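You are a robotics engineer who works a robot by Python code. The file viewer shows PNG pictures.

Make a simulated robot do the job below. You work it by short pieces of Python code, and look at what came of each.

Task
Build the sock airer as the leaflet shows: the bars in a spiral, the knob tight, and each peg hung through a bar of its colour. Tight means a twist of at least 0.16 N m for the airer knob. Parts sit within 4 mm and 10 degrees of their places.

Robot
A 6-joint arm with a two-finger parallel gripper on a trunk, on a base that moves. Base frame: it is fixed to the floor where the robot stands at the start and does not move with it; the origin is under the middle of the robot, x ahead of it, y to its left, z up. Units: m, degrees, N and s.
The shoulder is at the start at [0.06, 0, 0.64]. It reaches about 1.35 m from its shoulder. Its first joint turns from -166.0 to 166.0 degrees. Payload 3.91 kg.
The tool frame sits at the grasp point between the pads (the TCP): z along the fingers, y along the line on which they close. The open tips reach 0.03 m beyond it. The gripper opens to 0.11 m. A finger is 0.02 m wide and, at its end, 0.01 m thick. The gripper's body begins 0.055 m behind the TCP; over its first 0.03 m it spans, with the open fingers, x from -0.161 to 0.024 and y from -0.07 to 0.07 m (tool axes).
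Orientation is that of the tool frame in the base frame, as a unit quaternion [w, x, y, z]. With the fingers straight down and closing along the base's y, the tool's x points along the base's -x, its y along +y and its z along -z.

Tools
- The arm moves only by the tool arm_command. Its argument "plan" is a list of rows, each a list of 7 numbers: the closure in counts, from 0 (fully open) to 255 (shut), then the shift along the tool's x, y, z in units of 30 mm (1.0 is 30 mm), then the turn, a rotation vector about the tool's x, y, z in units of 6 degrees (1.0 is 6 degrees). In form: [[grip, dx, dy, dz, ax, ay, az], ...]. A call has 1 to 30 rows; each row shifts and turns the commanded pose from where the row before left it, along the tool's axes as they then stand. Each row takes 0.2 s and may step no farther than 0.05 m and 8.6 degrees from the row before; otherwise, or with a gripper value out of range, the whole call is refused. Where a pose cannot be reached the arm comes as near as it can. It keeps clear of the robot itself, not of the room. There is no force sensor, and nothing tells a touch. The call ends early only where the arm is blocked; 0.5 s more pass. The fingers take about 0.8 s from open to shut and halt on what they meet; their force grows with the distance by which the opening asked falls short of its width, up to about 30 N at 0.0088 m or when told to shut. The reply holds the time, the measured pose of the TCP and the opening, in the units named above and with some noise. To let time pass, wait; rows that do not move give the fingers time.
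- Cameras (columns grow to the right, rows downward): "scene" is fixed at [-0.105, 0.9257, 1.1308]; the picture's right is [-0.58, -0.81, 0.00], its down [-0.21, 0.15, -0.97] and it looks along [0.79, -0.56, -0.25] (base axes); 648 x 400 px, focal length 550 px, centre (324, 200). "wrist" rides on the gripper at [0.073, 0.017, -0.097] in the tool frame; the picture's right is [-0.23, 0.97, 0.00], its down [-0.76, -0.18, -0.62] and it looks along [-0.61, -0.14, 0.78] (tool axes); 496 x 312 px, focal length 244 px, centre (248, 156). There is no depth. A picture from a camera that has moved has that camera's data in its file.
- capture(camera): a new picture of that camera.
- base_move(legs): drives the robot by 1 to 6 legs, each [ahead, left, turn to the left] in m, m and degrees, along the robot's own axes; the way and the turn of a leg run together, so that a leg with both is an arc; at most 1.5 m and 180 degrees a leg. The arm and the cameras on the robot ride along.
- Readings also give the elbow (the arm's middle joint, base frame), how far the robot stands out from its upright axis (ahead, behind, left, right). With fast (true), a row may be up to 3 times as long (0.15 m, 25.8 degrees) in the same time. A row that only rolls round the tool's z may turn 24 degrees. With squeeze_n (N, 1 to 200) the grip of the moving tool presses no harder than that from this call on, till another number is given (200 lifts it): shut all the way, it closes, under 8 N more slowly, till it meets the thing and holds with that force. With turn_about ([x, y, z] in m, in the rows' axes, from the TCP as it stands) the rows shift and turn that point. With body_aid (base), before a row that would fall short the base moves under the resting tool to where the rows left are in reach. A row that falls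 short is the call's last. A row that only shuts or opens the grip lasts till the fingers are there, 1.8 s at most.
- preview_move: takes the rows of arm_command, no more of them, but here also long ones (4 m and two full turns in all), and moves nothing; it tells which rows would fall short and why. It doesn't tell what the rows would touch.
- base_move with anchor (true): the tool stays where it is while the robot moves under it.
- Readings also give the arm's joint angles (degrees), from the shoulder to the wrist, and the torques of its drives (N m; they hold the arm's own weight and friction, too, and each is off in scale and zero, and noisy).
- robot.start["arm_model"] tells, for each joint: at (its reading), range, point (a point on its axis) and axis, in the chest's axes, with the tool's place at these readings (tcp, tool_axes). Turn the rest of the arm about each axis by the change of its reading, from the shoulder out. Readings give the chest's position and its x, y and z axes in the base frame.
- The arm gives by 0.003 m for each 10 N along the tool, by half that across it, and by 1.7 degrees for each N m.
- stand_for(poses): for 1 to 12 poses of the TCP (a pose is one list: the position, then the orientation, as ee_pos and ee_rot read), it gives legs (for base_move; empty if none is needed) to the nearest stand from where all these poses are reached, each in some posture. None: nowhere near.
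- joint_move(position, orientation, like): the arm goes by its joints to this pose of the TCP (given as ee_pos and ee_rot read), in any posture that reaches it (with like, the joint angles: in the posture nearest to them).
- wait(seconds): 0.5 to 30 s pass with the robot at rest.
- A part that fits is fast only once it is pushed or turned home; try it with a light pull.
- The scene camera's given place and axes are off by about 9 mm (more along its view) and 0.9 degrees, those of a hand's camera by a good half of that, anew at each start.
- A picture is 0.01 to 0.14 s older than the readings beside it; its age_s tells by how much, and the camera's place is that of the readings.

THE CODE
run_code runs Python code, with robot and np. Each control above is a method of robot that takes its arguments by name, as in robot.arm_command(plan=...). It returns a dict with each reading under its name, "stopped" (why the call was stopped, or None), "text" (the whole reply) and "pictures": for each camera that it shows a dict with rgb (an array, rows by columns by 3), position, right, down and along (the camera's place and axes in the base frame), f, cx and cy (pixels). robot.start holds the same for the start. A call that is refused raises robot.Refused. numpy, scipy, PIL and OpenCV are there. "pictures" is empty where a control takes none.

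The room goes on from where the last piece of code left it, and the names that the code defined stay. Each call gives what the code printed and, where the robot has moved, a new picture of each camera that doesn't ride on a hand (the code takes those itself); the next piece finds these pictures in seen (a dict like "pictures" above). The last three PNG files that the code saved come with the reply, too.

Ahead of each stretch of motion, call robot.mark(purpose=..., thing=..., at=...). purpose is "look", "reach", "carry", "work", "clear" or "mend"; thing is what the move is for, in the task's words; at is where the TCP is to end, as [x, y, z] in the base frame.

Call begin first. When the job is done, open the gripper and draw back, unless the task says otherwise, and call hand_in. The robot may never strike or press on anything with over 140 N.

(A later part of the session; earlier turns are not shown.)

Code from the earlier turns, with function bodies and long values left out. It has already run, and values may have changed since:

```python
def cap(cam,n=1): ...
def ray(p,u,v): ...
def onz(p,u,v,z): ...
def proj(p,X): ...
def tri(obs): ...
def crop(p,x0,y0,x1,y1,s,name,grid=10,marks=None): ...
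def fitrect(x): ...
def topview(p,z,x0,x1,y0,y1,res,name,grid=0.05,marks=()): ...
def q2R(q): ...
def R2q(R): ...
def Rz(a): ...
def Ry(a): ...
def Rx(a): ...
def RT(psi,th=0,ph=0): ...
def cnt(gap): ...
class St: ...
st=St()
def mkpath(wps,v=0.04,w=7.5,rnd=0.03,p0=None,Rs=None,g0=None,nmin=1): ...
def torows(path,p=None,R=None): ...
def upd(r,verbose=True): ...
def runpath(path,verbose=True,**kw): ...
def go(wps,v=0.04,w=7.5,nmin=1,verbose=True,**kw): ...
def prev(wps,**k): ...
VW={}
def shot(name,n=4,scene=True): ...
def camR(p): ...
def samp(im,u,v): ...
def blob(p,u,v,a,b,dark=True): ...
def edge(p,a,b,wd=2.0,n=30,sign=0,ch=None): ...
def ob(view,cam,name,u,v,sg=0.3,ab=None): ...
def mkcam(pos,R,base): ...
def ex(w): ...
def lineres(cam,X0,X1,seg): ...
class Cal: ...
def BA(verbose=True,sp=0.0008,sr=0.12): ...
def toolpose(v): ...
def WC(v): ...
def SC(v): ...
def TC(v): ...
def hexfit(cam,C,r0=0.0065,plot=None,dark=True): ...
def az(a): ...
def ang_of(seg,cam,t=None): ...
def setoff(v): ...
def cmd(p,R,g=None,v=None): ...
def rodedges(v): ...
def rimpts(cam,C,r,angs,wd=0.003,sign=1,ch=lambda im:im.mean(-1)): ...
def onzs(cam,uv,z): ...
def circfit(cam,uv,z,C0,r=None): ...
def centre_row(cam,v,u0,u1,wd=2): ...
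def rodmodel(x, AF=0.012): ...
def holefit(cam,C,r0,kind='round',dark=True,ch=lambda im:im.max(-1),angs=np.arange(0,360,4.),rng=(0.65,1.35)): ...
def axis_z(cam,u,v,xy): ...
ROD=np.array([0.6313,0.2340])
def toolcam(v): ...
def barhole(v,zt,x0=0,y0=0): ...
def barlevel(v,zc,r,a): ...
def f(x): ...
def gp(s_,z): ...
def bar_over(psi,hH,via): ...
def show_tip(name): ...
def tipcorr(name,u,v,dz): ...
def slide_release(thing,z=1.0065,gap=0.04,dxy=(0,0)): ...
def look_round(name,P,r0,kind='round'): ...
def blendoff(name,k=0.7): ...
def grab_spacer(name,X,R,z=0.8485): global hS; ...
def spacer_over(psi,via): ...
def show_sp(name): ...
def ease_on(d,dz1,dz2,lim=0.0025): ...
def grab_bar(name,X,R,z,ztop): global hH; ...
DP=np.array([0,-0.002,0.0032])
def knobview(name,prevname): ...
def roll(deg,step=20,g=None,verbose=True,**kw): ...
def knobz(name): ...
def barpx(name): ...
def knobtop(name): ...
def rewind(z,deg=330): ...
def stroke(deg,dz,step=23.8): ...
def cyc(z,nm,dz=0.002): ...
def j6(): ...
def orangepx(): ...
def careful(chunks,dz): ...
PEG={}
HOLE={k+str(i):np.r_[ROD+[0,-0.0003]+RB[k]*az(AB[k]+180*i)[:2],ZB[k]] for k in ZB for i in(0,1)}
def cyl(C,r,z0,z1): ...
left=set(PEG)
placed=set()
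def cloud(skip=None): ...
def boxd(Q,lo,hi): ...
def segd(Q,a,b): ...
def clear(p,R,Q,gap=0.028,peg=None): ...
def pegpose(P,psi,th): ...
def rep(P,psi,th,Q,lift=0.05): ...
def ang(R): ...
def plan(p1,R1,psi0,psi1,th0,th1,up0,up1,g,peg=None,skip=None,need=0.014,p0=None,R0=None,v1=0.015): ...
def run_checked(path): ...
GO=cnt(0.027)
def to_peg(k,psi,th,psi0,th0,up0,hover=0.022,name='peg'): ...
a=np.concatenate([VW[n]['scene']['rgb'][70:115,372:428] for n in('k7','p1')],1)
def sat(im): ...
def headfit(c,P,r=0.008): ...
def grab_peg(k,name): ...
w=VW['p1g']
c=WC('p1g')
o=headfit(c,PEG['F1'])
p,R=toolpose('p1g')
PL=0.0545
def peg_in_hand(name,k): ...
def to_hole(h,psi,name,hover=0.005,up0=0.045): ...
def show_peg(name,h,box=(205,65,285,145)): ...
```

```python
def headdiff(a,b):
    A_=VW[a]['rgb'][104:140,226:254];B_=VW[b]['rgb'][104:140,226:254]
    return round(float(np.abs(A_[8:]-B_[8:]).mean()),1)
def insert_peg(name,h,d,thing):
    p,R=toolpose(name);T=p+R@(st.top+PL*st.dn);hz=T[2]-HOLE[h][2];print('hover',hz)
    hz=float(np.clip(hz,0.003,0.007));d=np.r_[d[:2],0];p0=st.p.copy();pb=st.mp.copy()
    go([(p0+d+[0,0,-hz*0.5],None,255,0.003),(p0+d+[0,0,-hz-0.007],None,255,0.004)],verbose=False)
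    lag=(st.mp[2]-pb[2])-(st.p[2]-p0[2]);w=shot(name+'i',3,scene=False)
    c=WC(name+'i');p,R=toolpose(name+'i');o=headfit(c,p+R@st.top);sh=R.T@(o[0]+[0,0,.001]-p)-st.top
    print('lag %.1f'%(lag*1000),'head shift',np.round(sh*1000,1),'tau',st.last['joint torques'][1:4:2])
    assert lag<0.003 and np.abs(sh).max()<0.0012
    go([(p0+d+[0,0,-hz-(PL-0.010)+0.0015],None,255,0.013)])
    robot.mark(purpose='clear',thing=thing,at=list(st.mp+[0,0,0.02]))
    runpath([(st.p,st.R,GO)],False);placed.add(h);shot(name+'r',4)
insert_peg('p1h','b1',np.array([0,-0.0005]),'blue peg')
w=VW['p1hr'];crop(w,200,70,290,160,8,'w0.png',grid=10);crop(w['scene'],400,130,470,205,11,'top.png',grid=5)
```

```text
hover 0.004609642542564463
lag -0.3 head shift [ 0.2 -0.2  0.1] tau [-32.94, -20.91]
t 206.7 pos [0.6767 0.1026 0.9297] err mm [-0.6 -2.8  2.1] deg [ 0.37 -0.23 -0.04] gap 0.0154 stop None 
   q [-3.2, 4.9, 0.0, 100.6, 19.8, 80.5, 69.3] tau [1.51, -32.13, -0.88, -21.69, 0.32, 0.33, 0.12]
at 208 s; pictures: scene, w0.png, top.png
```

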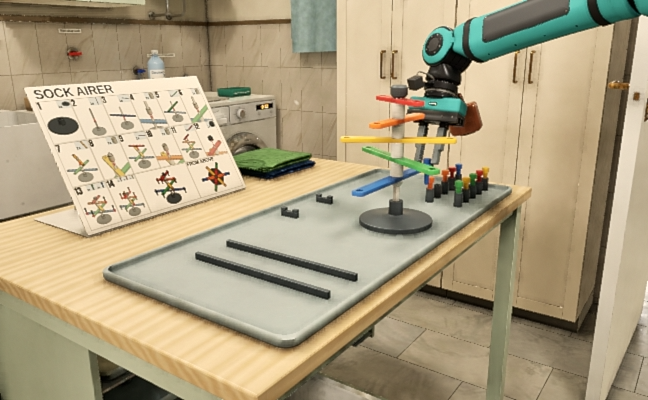

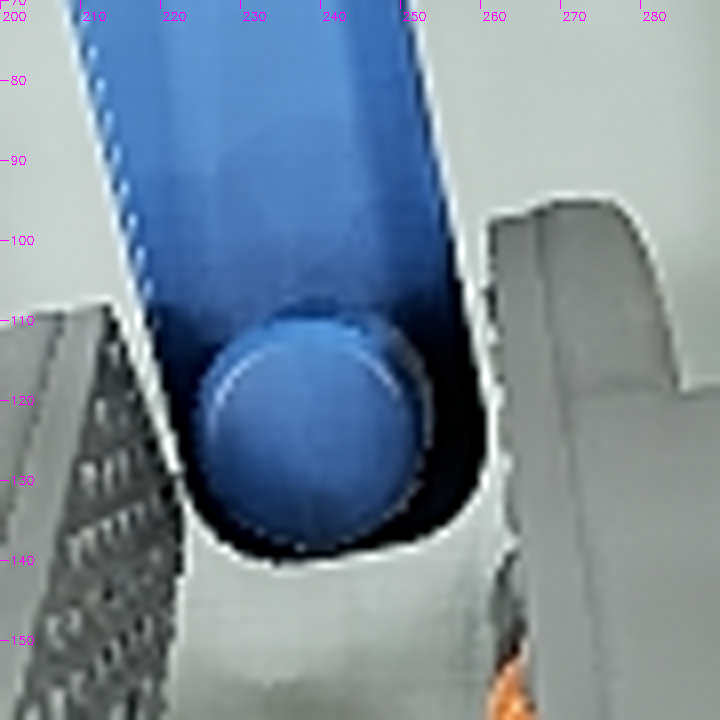

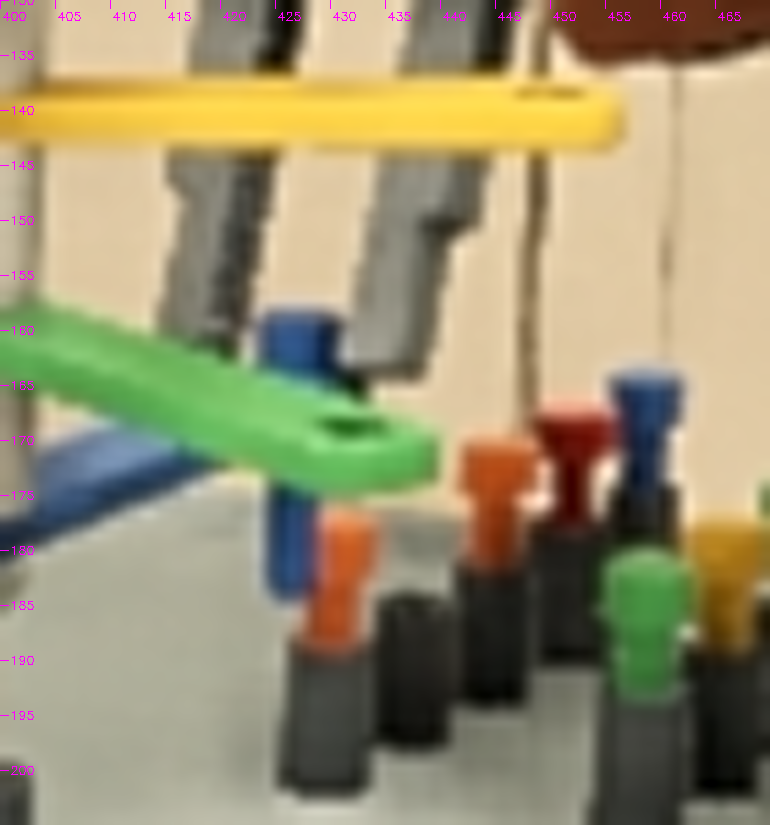

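```python
def fetch(k,psi,th,h,psih,thing,nm):
    to_peg(k,psi,th,st.psi,st.th,0.022,name=thing);shot(nm,4);st.k=k
    grab_peg(k,nm);peg_in_hand(nm+'g',k)
    to_hole(h,psih,thing);show_peg(nm+'h',h)
fetch('F4',-32,-20,'b0',109.5,'blue peg','p2')
```

```text
plan dz 0 out 0 rows 10 len 0.23 clear (np.float64(0.018177946456659363), 'finger')
t 209.9 pos [ 0.76   -0.0812  0.9009] err mm [-0.7  0.   1.9] deg [ 0.2  -0.29  0.12] gap 0.0268 stop None 
   q [8.9, 17.5, 0.0, 87.2, 7.9, 93.3, 22.2] tau [0.07, -43.44, -0.89, -21.28, 0.14, 0.53, 0.13]
head (array([ 0.7523, -0.078 ,  0.858 ]), np.float64(16.49), 0, 0.06) [-0.7626  0.5399]
t 211.1 pos [ 0.7614 -0.0838  0.8809] err mm [ 0.8 -1.5  2.6] deg [-0.07 -0.04  0.02] gap 0.0268 stop None 
   q [9.0, 18.1, 0.0, 88.5, 7.5, 91.7, 22.1] tau [0.11, -44.2, -0.86, -20.74, 0.23, 0.44, 0.18]
t 211.6 pos [ 0.7608 -0.0851  0.8795] err mm [ 0.2 -2.8  1.2] deg [-0.07 -0.04  0.02] gap 0.0154 stop None 
   q [9.1, 18.1, 0.0, 88.6, 7.5, 91.7, 22.0] tau [0.78, -44.94, -1.17, -20.69, 0.09, 0.57, 0.2]
top [0.0027 0.     0.0227] (np.float64(16.37), 0, 0.08)
Traceback (most recent call last):
  File "code72", line 6, in <module>
    fetch('F4',-32,-20,'b0',109.5,'blue peg','p2')
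    ~~~~~^^^^^^^^^^^^^^^^^^^^^^^^^^^^^^^^^^^^^^^^^
  File "code72", line 5, in fetch
    to_hole(h,psih,thing);show_peg(nm+'h',h)
    ~~~~~~~^^^^^^^^^^^^^^
  File "code70", line 9, in to_hole
    path=plan(p-DP,R,st.psi,psi,st.th,st.th,up0,0.018,255,peg=(st.top,st.top+PL*st.dn),skip=st.k,v1=0.01)
  File "code68", line 29, in plan
    raise RuntimeError('no path')
RuntimeError: no path
at 212 s; pictures: scene
```

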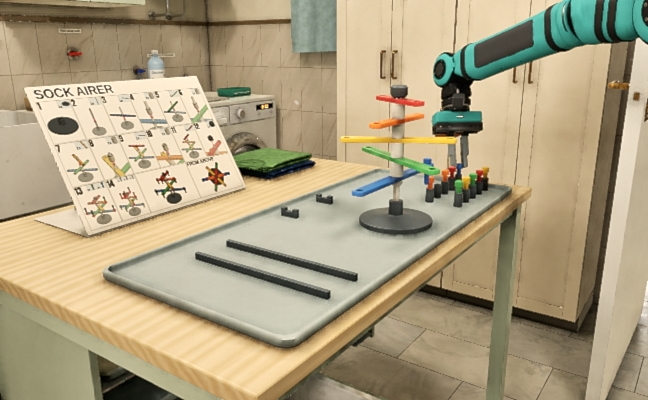

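```python
def plan(p1,R1,psi0,psi1,th0,th1,up0,up1,g,peg=None,skip=None,need=0.014,p0=None,R0=None,v1=0.015):
    p0=st.p if p0 is None else p0;R0=st.R if R0 is None else R0
    Q=cloud(skip);a=p0+[0,0,up0];b=p1+[0,0,up1]
    gap=0.016 if peg is not None else 0.11*(1-g/255)
    cands=[];TS=(0.15,0.32,0.5,0.68,0.85)
    def add(pts,tag):
        wp=[(a,R0,None,0.022)]+[(m,RT(psi0+(psi1-psi0)*t,th0+(th1-th0)*t),g) for m,t in zip(pts,TS)]+[(b,R1,g),(p1,R1,g,v1)]
        cands.append((sum(np.linalg.norm(x[0]-y[0]) for x,y in zip(wp[:-1],wp[1:])),wp,tag))
    d=(b-a)*[1,1,0];n=np.array([-d[1],d[0],0])/max(np.linalg.norm(d),1e-6)
    if n@(np.r_[(a+b)[:2]/2-ROD,0])<0: n=-n
    ra,rb=np.linalg.norm(a[:2]-ROD),np.linalg.norm(b[:2]-ROD);aa,ab=[np.degrees(np.arctan2(*(q[:2]-ROD)[::-1])) for q in(a,b)]
    for dz in(0,0.02,0.045,0.07,0.1,0.14,0.18,0.22):
        for out in(0,0.03,0.06,0.1):
            add([a+(b-a)*t+np.sin(np.pi*t)**0.6*(out*n+[0,0,dz]) for t in TS],('line',dz,out))
        for da in((ab-aa)%360,(ab-aa)%360-360):
            if abs(da)>260: continue
            for out in(-0.06,-0.03,0,0.025,0.05,0.08):
                add([np.r_[ROD,a[2]+(b[2]-a[2])*t+dz*np.sin(np.pi*t)**0.6]+(ra+(rb-ra)*t+out*np.sin(np.pi*t)**0.6)*az(aa+da*t) for t in TS],('orbit',dz,out,round(da)))
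    for L,wp,tag in sorted(cands,key=lambda c:c[0]):
        path=mkpath(wp,p0=p0,Rs=R0);worst=(1,'');pp=p0
        for p,R,_ in path:
            for q in(p,(p+pp)/2):
                D=clear(q+DP,R,Q,gap,peg)
                if np.linalg.norm((q-p0)[:2])<0.012 or np.linalg.norm((q-p1)[:2])<0.012: D.pop('finger');D.pop('peg',None)
                k=min(D,key=D.get);worst=min(worst,(D[k],k))
            pp=p
            if worst[0]<need: break
        if worst[0]>=need:
            rows=np.array(torows(path,p0,R0))
            if np.linalg.norm(rows[:,1:4],axis=1).max()>1.6 or np.linalg.norm(rows[:,4:],axis=1).max()>1.4: continue
            if 'every row is in reach' not in robot.preview_move(plan=rows[:30].tolist())['text']: continue
            print('plan',tag,'rows',len(path),'len %.2f'%L,'clear %.3f %s'%worst);return path
    raise RuntimeError('no path')
to_hole('b0',109.5,'blue peg');show_peg('p2h','b0')
```

```text
plan ('orbit', 0.02, -0.03, 177) rows 26 len 0.72 clear 0.017 peg
t 217.9 pos [0.5846 0.3657 0.977 ] err mm [ 0.1 -2.1  2.3] deg [ 0.13 -0.15 -0.3 ] gap 0.0154 stop None 
   q [-40.8, 6.3, 0.0, 93.9, -18.7, 87.2, -66.2] tau [0.42, -34.46, -1.06, -21.98, -0.26, 0.55, 0.03]
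tip [0.5881 0.3559 0.902 ] hole [0.588  0.3561 0.898 ] [-0.1255  0.1686 -4.0433]
at 218 s; pictures: scene, w0.png, top.png
```

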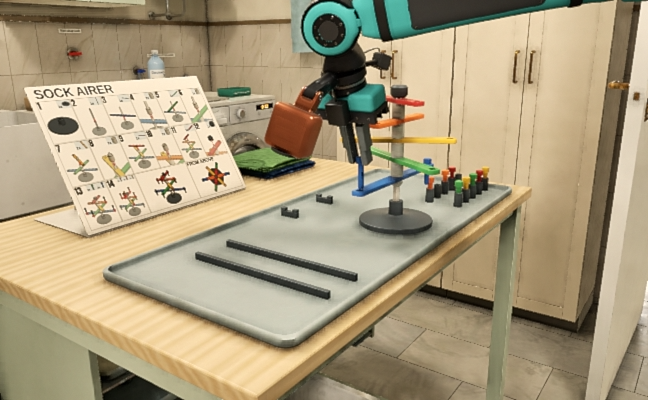

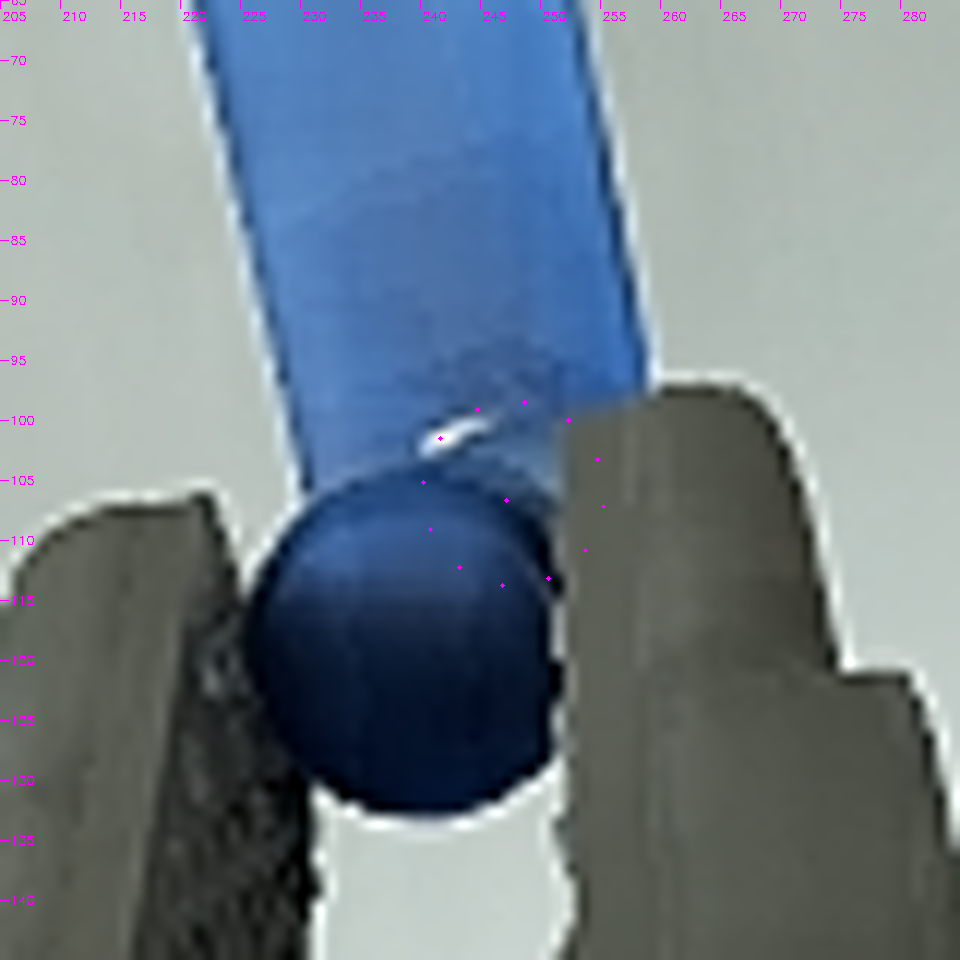

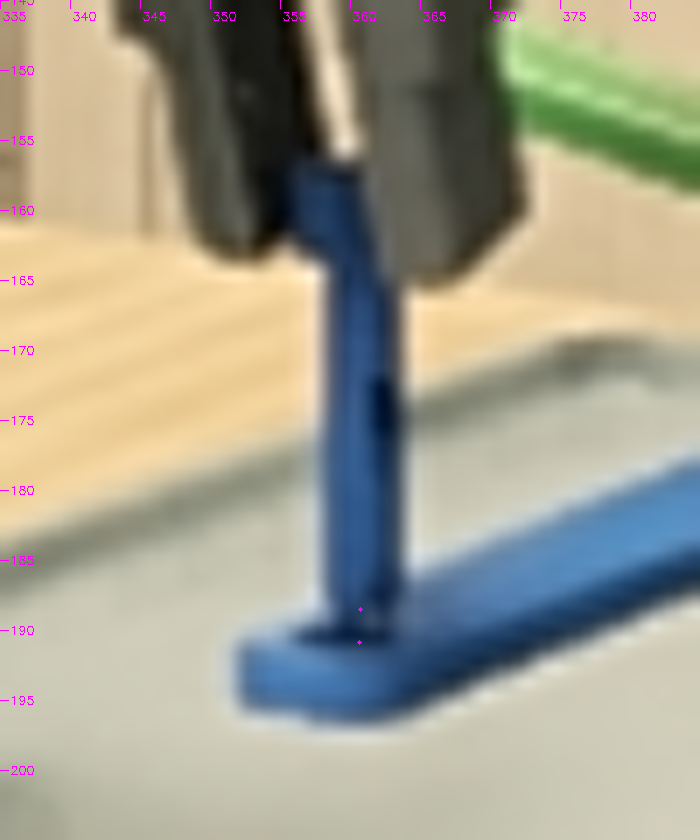

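```python
insert_peg('p2h','b0',0.0014*az(32),'blue peg')
w=VW['p2hr'];crop(w['scene'],335,160,395,225,10,'tray.png',grid=5)
for k,psi in(('N0',-70),('N0',-45),('N0',-20),('N0',19.5),('N0',150),('N0',165),('N2',19.5),('N2',50),('N2',80),('N2',109.5),('N2',140),('N2',165),('N2',-50)):
    print(k,psi,rep(PEG[k],psi,-20,cloud(k),0.06))
```

```text
hover 0.004043343700367075
lag -0.1 head shift [ 0.  -0.1  0. ] tau [-33.91, -21.89]
t 220.7 pos [0.5849 0.3658 0.9303] err mm [-0.8 -2.7  2.6] deg [ 0.13 -0.15 -0.3 ] gap 0.0154 stop None 
   q [-40.8, 6.9, 0.0, 98.0, -18.8, 82.7, -64.7] tau [0.48, -33.27, -0.56, -21.21, -0.36, 0.31, 0.09]
N0 -70 {'finger': 22, 'body': 52, 'block': 18, 'cam': 41, 'wrist': 89, 'arm': 128}
N0 -45 {'finger': 16, 'body': 35, 'block': 26, 'cam': 41, 'wrist': 79, 'arm': 115}
N0 -20 {'finger': 6, 'body': 25, 'block': 30, 'cam': 50, 'wrist': 63, 'arm': 93}
N0 19.5 {'finger': 5, 'body': 14, 'block': 36, 'cam': 64, 'wrist': 27, 'arm': 54}
N0 150 {'finger': 12, 'body': 18, 'block': 8, 'cam': 84, 'wrist': 20, 'arm': 62}
N0 165 {'finger': 6, 'body': 16, 'block': 36, 'cam': 91, 'wrist': 31, 'arm': 72}
N2 19.5 {'finger': 5, 'body': 49, 'block': 52, 'cam': 130, 'wrist': 93, 'arm': 115}
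N2 50 {'finger': 3, 'body': 45, 'block': 23, 'cam': 131, 'wrist': 76, 'arm': 85}
N2 80 {'finger': 14, 'body': 42, 'block': 0, 'cam': 130, 'wrist': 54, 'arm': 63}
N2 109.5 {'finger': 22, 'body': 40, 'block': 0, 'cam': 129, 'wrist': 53, 'arm': 63}
N2 140 {'finger': 14, 'body': 39, 'block': 30, 'cam': 128, 'wrist': 77, 'arm': 90}
N2 165 {'finger': 5, 'body': 56, 'block': 69, 'cam': 128, 'wrist': 98, 'arm': 121}
N2 -50 {'finger': 17, 'body': 52, 'block': 47, 'cam': 115, 'wrist': 94, 'arm': 160}
at 221 s; pictures: scene, tray.png
```

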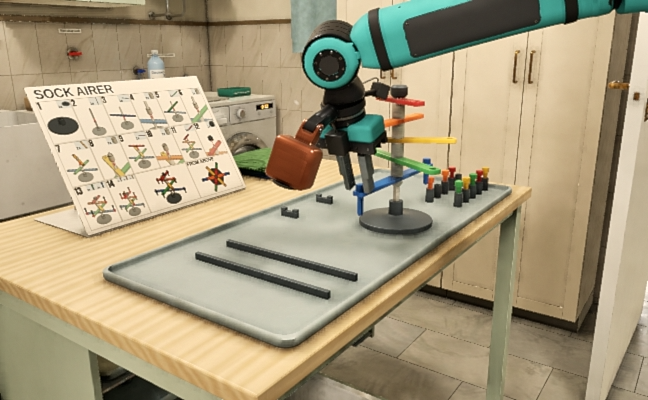

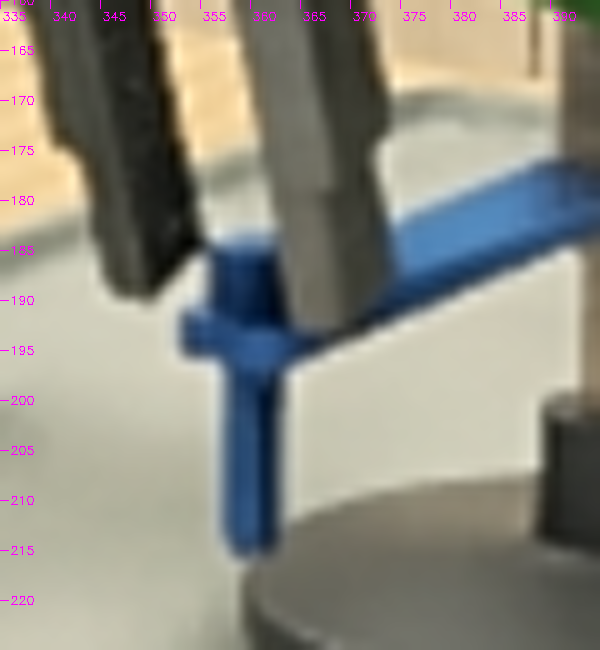

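```python
fetch('N2',145,-20,'g0',169.5,'green peg','p3')
```

```text
plan ('orbit', 0.07, -0.06, 167) rows 17 len 0.53 clear 0.018 finger
t 225.7 pos [ 0.6588 -0.0204  0.901 ] err mm [ 1. -3.  2.] deg [ 0.2  -0.02 -0.33] gap 0.0268 stop None 
   q [-2.0, -3.7, 0.0, 113.2, -14.4, 55.0, -136.1] tau [-0.25, -23.82, -1.08, -21.45, -0.31, 0.07, 0.05]
head (array([ 0.6644, -0.0242,  0.858 ]), np.float64(16.19), 0, 0.06) [-0.6618  0.3221]
t 226.9 pos [ 0.6567 -0.0185  0.8819] err mm [ 0.4 -2.7  3.8] deg [ 0.41 -0.11 -0.06] gap 0.0268 stop None 
   q [-2.2, -3.4, 0.0, 115.1, -14.7, 52.8, -135.7] tau [0.31, -23.67, -1.93, -20.87, 0.07, 0.05, 0.03]
t 227.4 pos [ 0.6563 -0.0189  0.8815] err mm [ 0.  -3.1  3.4] deg [ 0.34  0.03 -0.08] gap 0.0157 stop None 
   q [-2.2, -3.4, 0.0, 115.2, -14.7, 52.8, -135.7] tau [0.98, -23.97, -1.29, -21.67, -0.05, 0.13, 0.03]
top [0.0017 0.     0.024 ] (np.float64(16.62), 0, 0.11)
plan ('line', 0.07, 0.06) rows 16 len 0.41 clear 0.015 peg
t 231.0 pos [0.5115 0.2578 1.0149] err mm [ 0.  -0.1  2.6] deg [ 0.19 -0.27  0.05] gap 0.0157 stop None 
   q [-35.4, -12.6, 0.0, 109.6, -15.3, 69.1, -130.4] tau [1.44, -15.74, -1.07, -21.48, -0.05, 0.09, 0.03]
tip [0.5216 0.2561 0.9377] hole [0.5212 0.2541 0.934 ] [-0.4423 -1.9524 -3.7194]
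at 231 s; pictures: scene, w0.png, top.png
```

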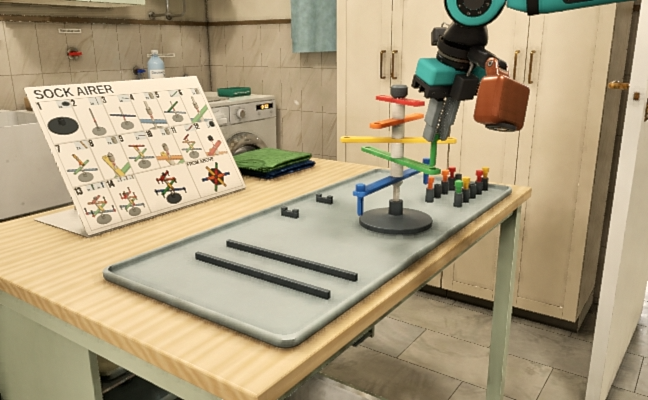

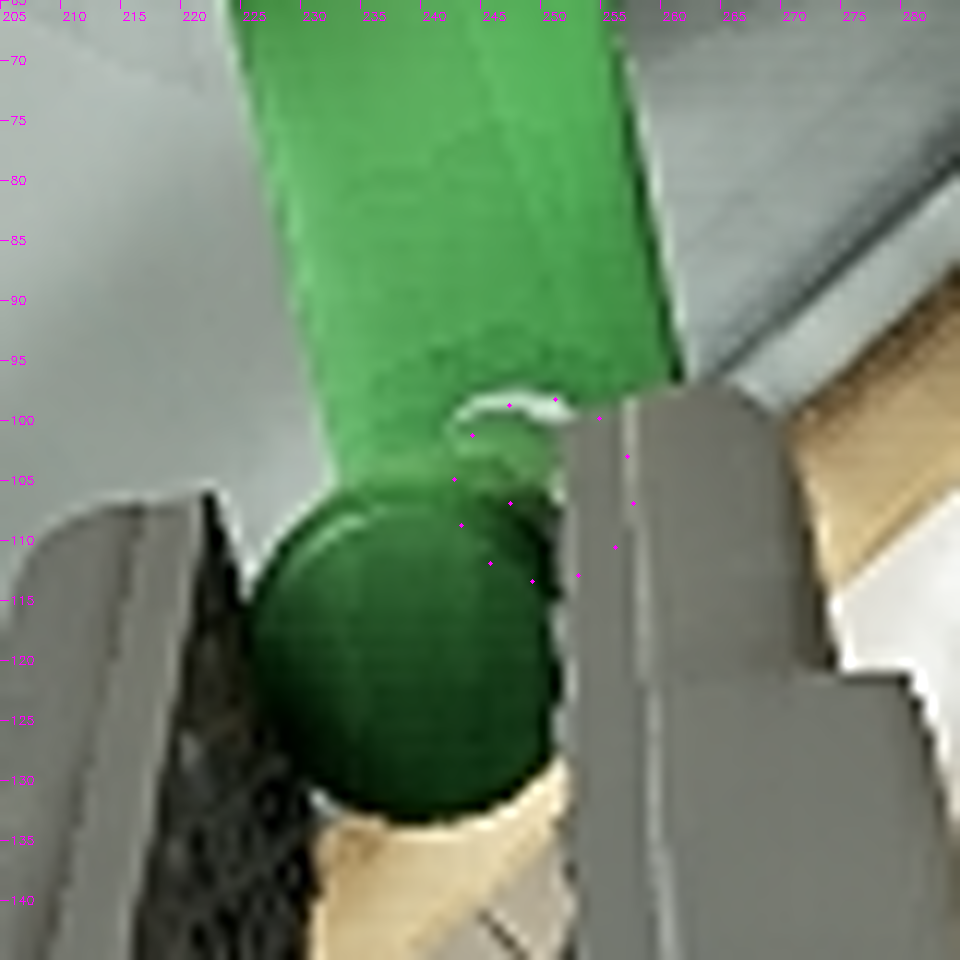

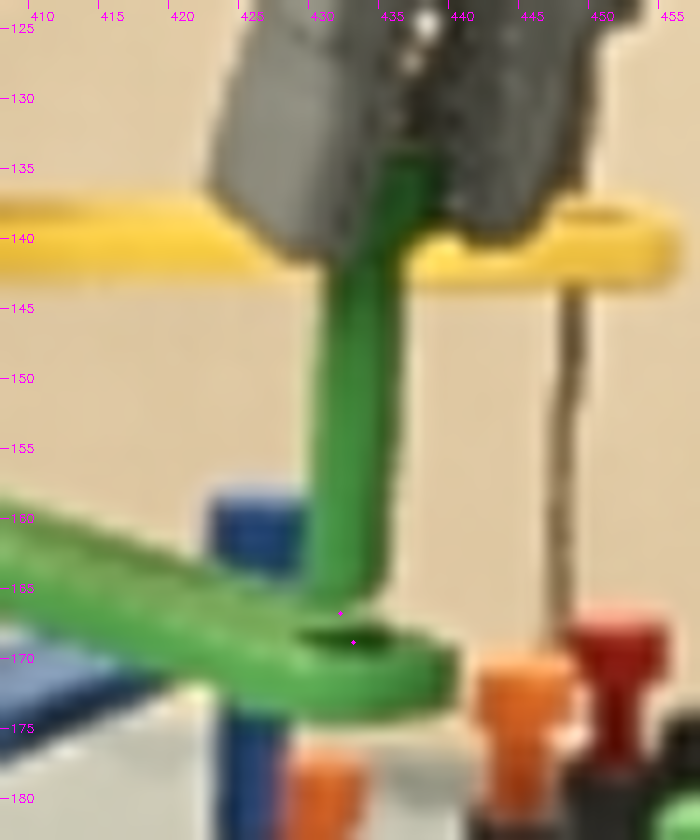

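```python
insert_peg('p3h','g0',0.0008*az(235),'green peg')
w=VW['p3hr'];crop(w['scene'],405,140,465,205,10,'tray.png',grid=5)
fetch('N0',-48,-20,'g1',-10.5,'green peg','p4')
```

```text
hover 0.003719445491835005
lag 0.4 head shift [-0.  -0.3  0. ] tau [-15.76, -21.98]
t 234.1 pos [0.5103 0.2551 0.9679] err mm [-0.7 -2.2  2.3] deg [ 0.21 -0.27 -0.07] gap 0.0157 stop None 
   q [-35.3, -12.4, 0.0, 114.3, -15.9, 64.4, -129.0] tau [0.38, -15.86, -1.2, -22.07, -0.1, 0.1, 0.07]
plan ('line', 0.14, 0.03) rows 34 len 0.43 clear 0.015 finger
t 241.3 pos [0.6332 0.0524 0.9602] err mm [ 1.1 -1.3  3.2] deg [0.12 0.24 0.15] gap 0.0262 stop None 
   q [-0.9, 3.4, 0.0, 99.2, 12.1, 93.5, 36.6] tau [-0.24, -30.73, -1.16, -21.45, 0.23, 0.57, -0.03]
t 242.4 pos [0.6437 0.0416 0.9005] err mm [-0.7 -4.7  1.5] deg [ 0.03 -0.1   0.16] gap 0.0262 stop None 
   q [0.8, 4.6, 0.0, 104.1, 14.5, 85.1, 43.9] tau [-0.2, -31.52, -0.81, -21.26, 0.19, 0.38, -0.06]
head (array([0.6374, 0.0503, 0.858 ]), np.float64(16.38), 0, 0.05) [-1.0428 -0.6388]
t 243.5 pos [0.6432 0.0452 0.8791] err mm [-1.3 -1.6  0.7] deg [ 0.1  -0.06 -0.02] gap 0.0262 stop None 
   q [0.7, 5.1, 0.0, 105.7, 14.7, 83.0, 43.9] tau [-0.15, -31.4, -1.18, -20.69, 0.25, 0.55, 0.17]
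t 244.3 pos [0.6441 0.0441 0.8801] err mm [-0.4 -2.7  1.7] deg [ 0.1  -0.06 -0.02] gap 0.0156 stop None 
   q [0.7, 5.1, 0.0, 105.6, 14.7, 83.2, 43.9] tau [-0.02, -32.57, -1.35, -21.14, 0.29, 0.52, 0.21]
top [0.0002 0.     0.0227] (np.float64(16.68), 0, 0.11)
plan ('line', 0.045, 0.03) rows 12 len 0.27 clear 0.018 peg
t 247.4 pos [0.75  0.213 1.013] err mm [ 0.7 -0.8  1.4] deg [ 0.27 -0.14  0.2 ] gap 0.0156 stop None 
   q [-14.7, 18.3, 0.0, 74.1, 8.7, 105.2, 26.0] tau [0.91, -45.85, -1.45, -21.79, 0.22, 0.56, 0.07]
tip [0.7422 0.2138 0.9377] hole [0.7414 0.2133 0.934 ] [-0.7486 -0.4905 -3.6738]
at 247 s; pictures: scene, tray.png, w0.png, top.png
```

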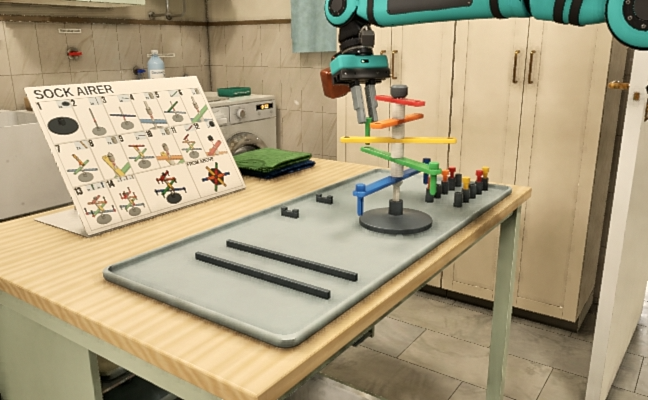

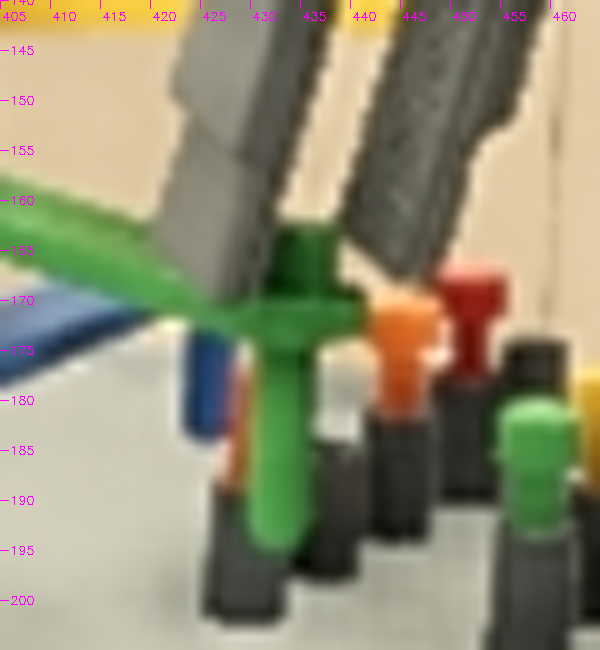

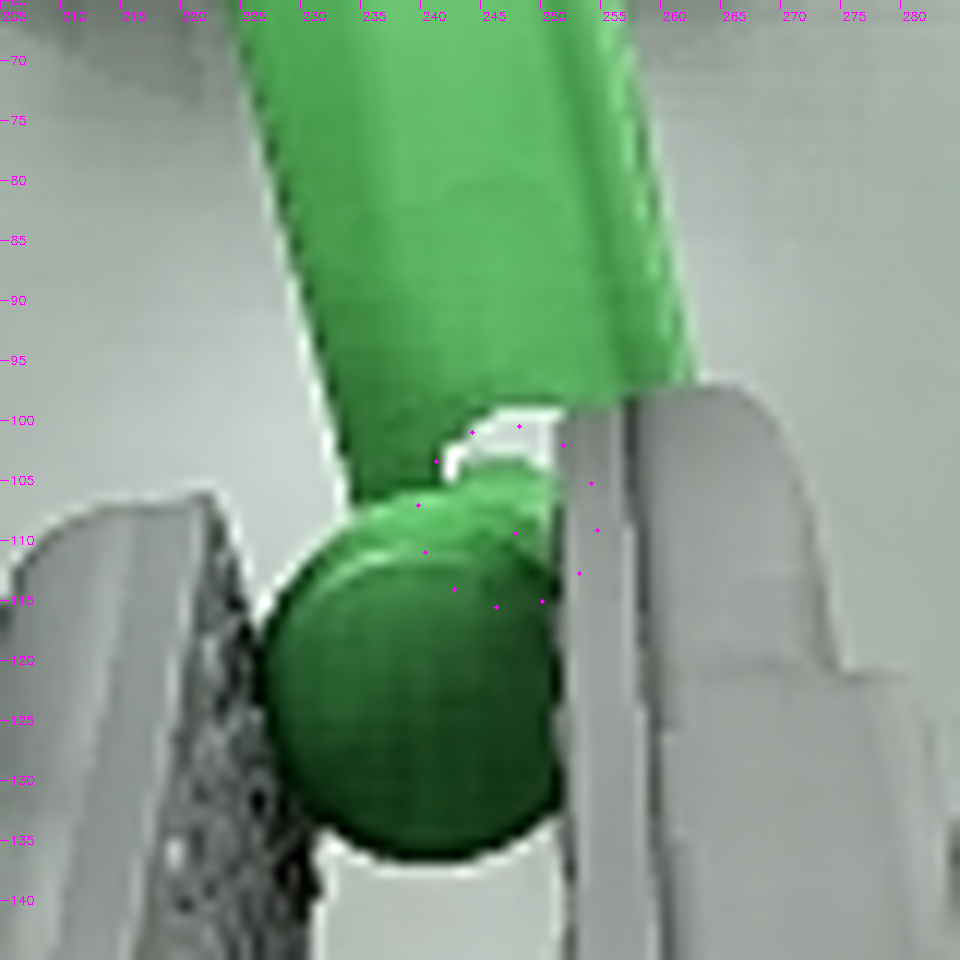

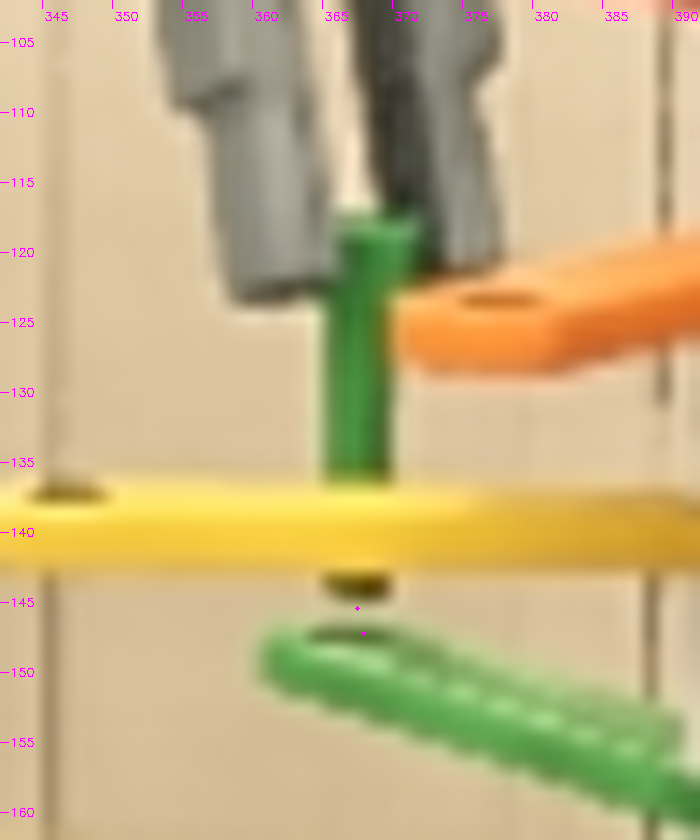

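```python
def pxcorr(name,h,hp,tp,dz=0.007):
    c=WC(name);z=HOLE[h][2];d=onz(c,*hp,z)-onz(c,*tp,z+dz);print('corr',d[:2]*1000);return d
d=pxcorr('p4h','g1',(249.0,106.2),(247.4,109.4))
insert_peg('p4h','g1',0.9*d+0.0003*az(47),'green peg')
w=VW['p4hr'];crop(w['scene'],340,115,400,180,10,'tray.png',grid=5)
for k,psi,th in(('N1',-40,0),('N1',-20,0),('N1',49.5,0),('N1',75,0),('N4',-40,0),('N4',-100,0),('F0',-70,-20),('F0',-35,0),('F0',-20,0),('F0',19.5,0),('F2',-40,0),('F2',70,0),('F3',-40,0),('F3',70,0),('N3',-40,0),('N3',70,0)):
    print(k,psi,th,rep(PEG[k],psi,th,cloud(k),0.06))
for h,psi,th in(('y0',20,0),('y0',0,0),('y0',-20,0),('y1',-100,0),('y1',-80,0),('y1',-60,0),('o0',-20,0),('o0',-40,0),('o0',19.5,0),('o1',-40,0),('o1',-70,-20),('r0',-40,0),('r1',-40,0)):
    print(h,psi,th,rep(HOLE[h]+[0,0,0.012],psi,th,cloud()))
```

```text
corr [-1.1136  1.2943]
hover 0.003673785214401648
lag 0.5 head shift [ 0.  -0.2  0. ] tau [-45.77, -20.98]
t 250.3 pos [0.7485 0.2151 0.9673] err mm [ 0.  -0.1  2.4] deg [ 0.15 -0.24  0.22] gap 0.0156 stop None 
   q [-15.0, 18.2, 0.0, 79.2, 8.5, 100.2, 25.4] tau [-1.0, -46.71, -1.82, -20.57, 0.49, 0.96, 0.12]
N1 -40 0 {'finger': 23, 'body': 34, 'block': 73, 'cam': 54, 'wrist': 74, 'arm': 100}
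N1 -20 0 {'finger': 18, 'body': 35, 'block': 73, 'cam': 66, 'wrist': 74, 'arm': 100}
N1 49.5 0 {'finger': 17, 'body': 41, 'block': 24, 'cam': 137, 'wrist': 74, 'arm': 100}
N1 75 0 {'finger': 22, 'body': 45, 'block': 0, 'cam': 121, 'wrist': 74, 'arm': 100}
N4 -40 0 {'finger': 17, 'body': 76, 'block': 106, 'cam': 113, 'wrist': 104, 'arm': 173}
N4 -100 0 {'finger': 17, 'body': 76, 'block': 129, 'cam': 108, 'wrist': 104, 'arm': 173}
F0 -70 -20 {'finger': 22, 'body': 52, 'block': 27, 'cam': 41, 'wrist': 80, 'arm': 116}
F0 -35 0 {'finger': 16, 'body': 29, 'block': 73, 'cam': -10, 'wrist': 28, 'arm': 62}
F0 -20 0 {'finger': 10, 'body': 27, 'block': 76, 'cam': 9, 'wrist': 28, 'arm': 62}
F0 19.5 0 {'finger': 6, 'body': 17, 'block': 63, 'cam': 61, 'wrist': 28, 'arm': 62}
F2 -40 0 {'finger': 17, 'body': 74, 'block': 82, 'cam': 66, 'wrist': 102, 'arm': 122}
F2 70 0 {'finger': 13, 'body': 60, 'block': 34, 'cam': 108, 'wrist': 102, 'arm': 122}
F3 -40 0 {'finger': 17, 'body': 76, 'block': 105, 'cam': 92, 'wrist': 104, 'arm': 153}
F3 70 0 {'finger': 13, 'body': 74, 'block': 66, 'cam': 108, 'wrist': 104, 'arm': 153}
N3 -40 0 {'finger': 17, 'body': 74, 'block': 82, 'cam': 109, 'wrist': 104, 'arm': 168}
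N3 70 0 {'finger': 13, 'body': 75, 'block': 28, 'cam': 121, 'wrist': 104, 'arm': 168}
y0 20 0 {'finger': 3, 'body': 16, 'block': 85, 'cam': 47, 'wrist': 49, 'arm': 89}
y0 0 0 {'finger': 3, 'body': 16, 'block': 78, 'cam': 69, 'wrist': 49, 'arm': 89}
y0 -20 0 {'finger': 3, 'body': 6, 'block': 53, 'cam': 89, 'wrist': 49, 'arm': 89}
y1 -100 0 {'finger': 3, 'body': 42, 'block': 85, 'cam': 24, 'wrist': 49, 'arm': 106}
y1 -80 0 {'finger': 3, 'body': 20, 'block': 79, 'cam': 37, 'wrist': 49, 'arm': 106}
y1 -60 0 {'finger': 3, 'body': 5, 'block': 60, 'cam': 49, 'wrist': 49, 'arm': 106}
o0 -20 0 {'finger': 3, 'body': 27, 'block': 32, 'cam': 120, 'wrist': 67, 'arm': 131}
o0 -40 0 {'finger': 3, 'body': 25, 'block': 24, 'cam': 122, 'wrist': 67, 'arm': 131}
o0 19.5 0 {'finger': 3, 'body': 27, 'block': 76, 'cam': 98, 'wrist': 67, 'arm': 131}
o1 -40 0 {'finger': 3, 'body': 37, 'block': 95, 'cam': 59, 'wrist': 67, 'arm': 132}
o1 -70 -20 {'finger': 3, 'body': 67, 'block': 105, 'cam': 86, 'wrist': 97, 'arm': 159}
r0 -40 0 {'finger': 3, 'body': 61, 'block': 62, 'cam': 134, 'wrist': 94, 'arm': 162}
r1 -40 0 {'finger': 3, 'body': 64, 'block': 106, 'cam': 102, 'wrist': 94, 'arm': 151}
at 251 s; pictures: scene, tray.png
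```

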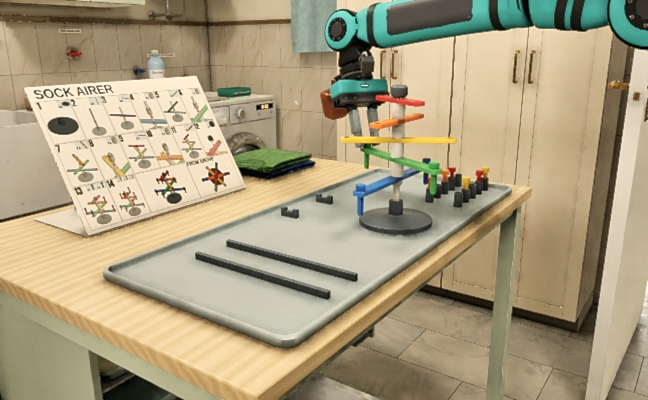

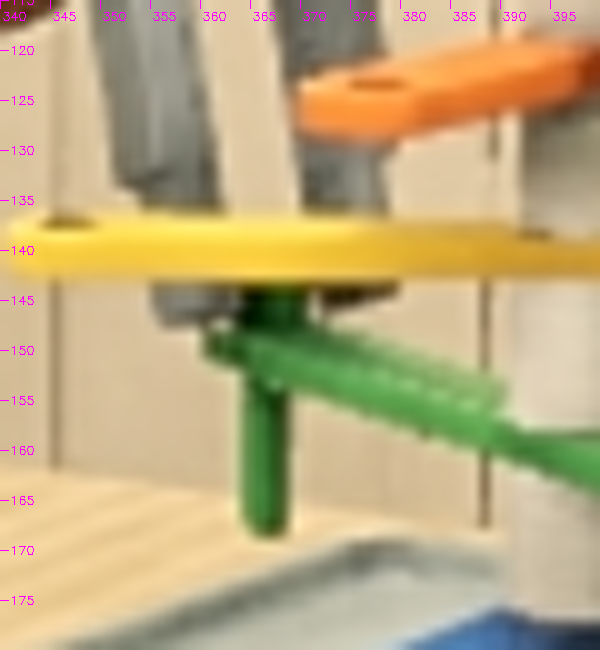

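```python
def fetch(k,psi,th,h,psih,thing,nm):
    to_peg(k,psi,th,st.psi,st.th,0.022,name=thing);shot(nm,4);st.k=k
    grab_peg(k,nm);peg_in_hand(nm+'g',k)
    to_hole(h,psih,thing);show_peg(nm+'h',h,(205,65,285,145) if th else (205,60,285,140))
fetch('N1',-12,0,'y0',35,'yellow peg','p5')
```

```text
plan ('line', 0.02, 0.03) rows 11 len 0.27 clear 0.015 finger
t 254.0 pos [0.6519 0.0128 0.9013] err mm [ 0.1 -2.4  2.5] deg [ 0.15  0.33 -0.06] gap 0.0264 stop None 
   q [-1.2, 0.8, 0.0, 107.0, 0.0, 72.2, 13.3] tau [0.37, -27.22, -0.81, -21.73, 0.11, -0.01, 0.13]
head (array([0.6515, 0.0129, 0.858 ]), np.float64(16.62), 0, 0.06) [-0.2354 -0.2827]
t 255.0 pos [0.6512 0.0145 0.8795] err mm [-0.3 -1.   1.6] deg [ 0.27 -0.03 -0.25] gap 0.0264 stop None 
   q [-1.3, 1.1, 0.0, 109.0, 0.1, 69.3, 13.4] tau [0.37, -29.4, -1.22, -20.94, 0.02, 0.09, 0.09]
t 255.5 pos [0.6526 0.0127 0.8797] err mm [ 1.1 -2.8  1.8] deg [ 0.27 -0.03 -0.25] gap 0.0156 stop None 
   q [-1.3, 1.2, 0.0, 109.0, 0.1, 69.4, 13.3] tau [-0.11, -28.47, -1.21, -21.63, 0.02, 0.02, 0.08]
top [-0.0006  0.      0.0202] (np.float64(15.64), 0, 0.1)
plan ('orbit', 0.045, -0.03, 135) rows 15 len 0.40 clear 0.018 peg
t 259.4 pos [0.6913 0.3055 1.0484] err mm [-0.6 -1.4  1.9] deg [0.   0.   0.02] gap 0.0156 stop None 
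   q [-25.9, 10.0, 0.0, 80.5, 0.0, 89.2, -9.2] tau [0.86, -39.35, -1.49, -21.67, 0.11, 0.18, 0.03]
tip [0.6919 0.3059 0.9739] hole [0.6923 0.3052 0.97  ] [ 0.4598 -0.7003 -3.8723]
at 259 s; pictures: scene, w0.png, top.png
```

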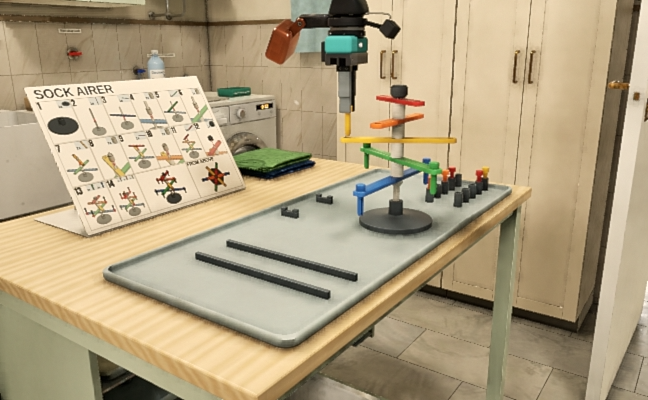

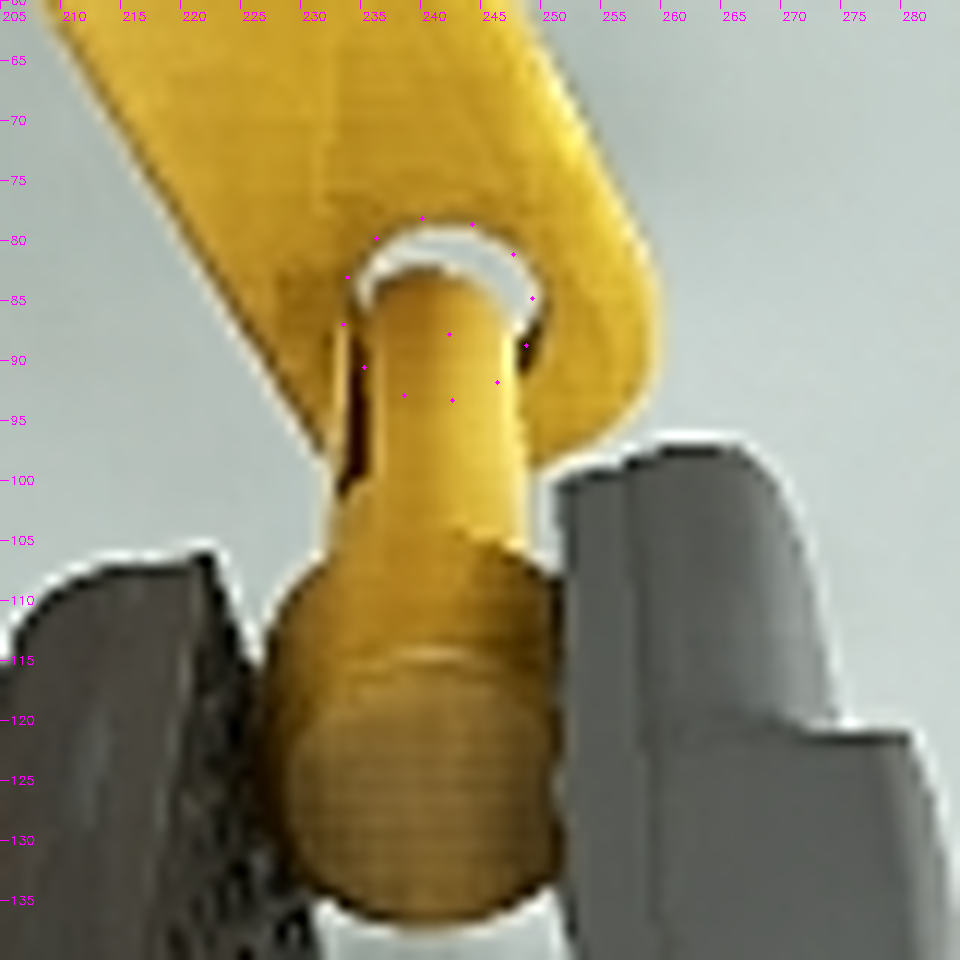

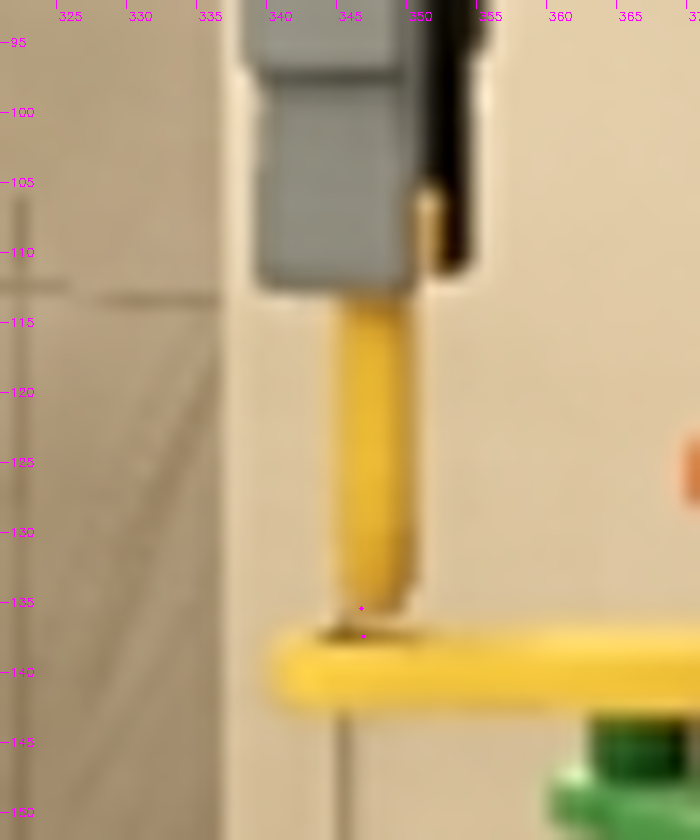

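```python
insert_peg('p5h','y0',np.array([0.0007,0.0017]),'yellow peg')
w=VW['p5hr'];crop(w['scene'],320,105,380,170,10,'tray.png',grid=5)
fetch('N4',-45,0,'y1',-95,'yellow peg','p6')
```

```text
hover 0.0038723217299924118
lag 1.0 head shift [ 0.1 -0.5 -0. ] tau [-37.69, -22.38]
t 262.2 pos [0.6915 0.3067 1.0039] err mm [-1.1 -1.9  4.3] deg [0.   0.   0.02] gap 0.0156 stop None 
   q [-25.9, 10.0, 0.0, 85.3, 0.0, 84.4, -9.2] tau [0.74, -37.24, -0.74, -21.96, 0.02, -0.01, -0.01]
plan ('line', 0.045, 0.06) rows 16 len 0.48 clear 0.015 finger
t 267.5 pos [ 0.6927 -0.0995  0.8998] err mm [ 0.9 -1.6  1. ] deg [-0.11  0.04  0.23] gap 0.0266 stop None 
   q [9.0, 5.3, 0.0, 102.1, 0.0, 72.4, 35.9] tau [1.01, -32.0, -0.75, -22.12, -0.23, 0.06, 0.13]
head (array([ 0.6917, -0.1005,  0.858 ]), np.float64(16.3), 0, 0.06) [-0.1079 -0.5585]
t 268.5 pos [ 0.6891 -0.0997  0.8803] err mm [-2.  -1.3  1.8] deg [-0.22  0.02  0.41] gap 0.0266 stop None 
   q [9.1, 5.4, 0.0, 104.0, 0.0, 70.3, 35.7] tau [0.68, -33.35, -0.72, -21.34, 0.01, 0.0, 0.02]
t 269.0 pos [ 0.6892 -0.0996  0.8802] err mm [-1.9 -1.2  1.7] deg [-0.16 -0.13  0.01] gap 0.0156 stop None 
   q [9.1, 5.5, 0.0, 103.9, 0.0, 70.4, 36.3] tau [0.75, -32.63, -1.36, -21.54, 0.04, 0.17, 0.09]
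top [-0.0025  0.      0.0213] (np.float64(15.0), 0, 0.2)
plan ('line', 0.045, 0.03) rows 15 len 0.37 clear 0.014 peg
t 273.1 pos [0.5702 0.1637 1.0493] err mm [-0.3 -3.   1.7] deg [-0.08  0.08  0.38] gap 0.0156 stop None 
   q [-17.8, -6.0, 0.0, 98.6, -0.1, 87.3, 112.5] tau [0.52, -21.32, -1.29, -21.87, 0.01, 0.24, 0.06]
tip [0.5697 0.161  0.9737] hole [0.5703 0.1622 0.97  ] [ 0.577   1.2436 -3.7007]
at 273 s; pictures: scene, tray.png, w0.png, top.png
```

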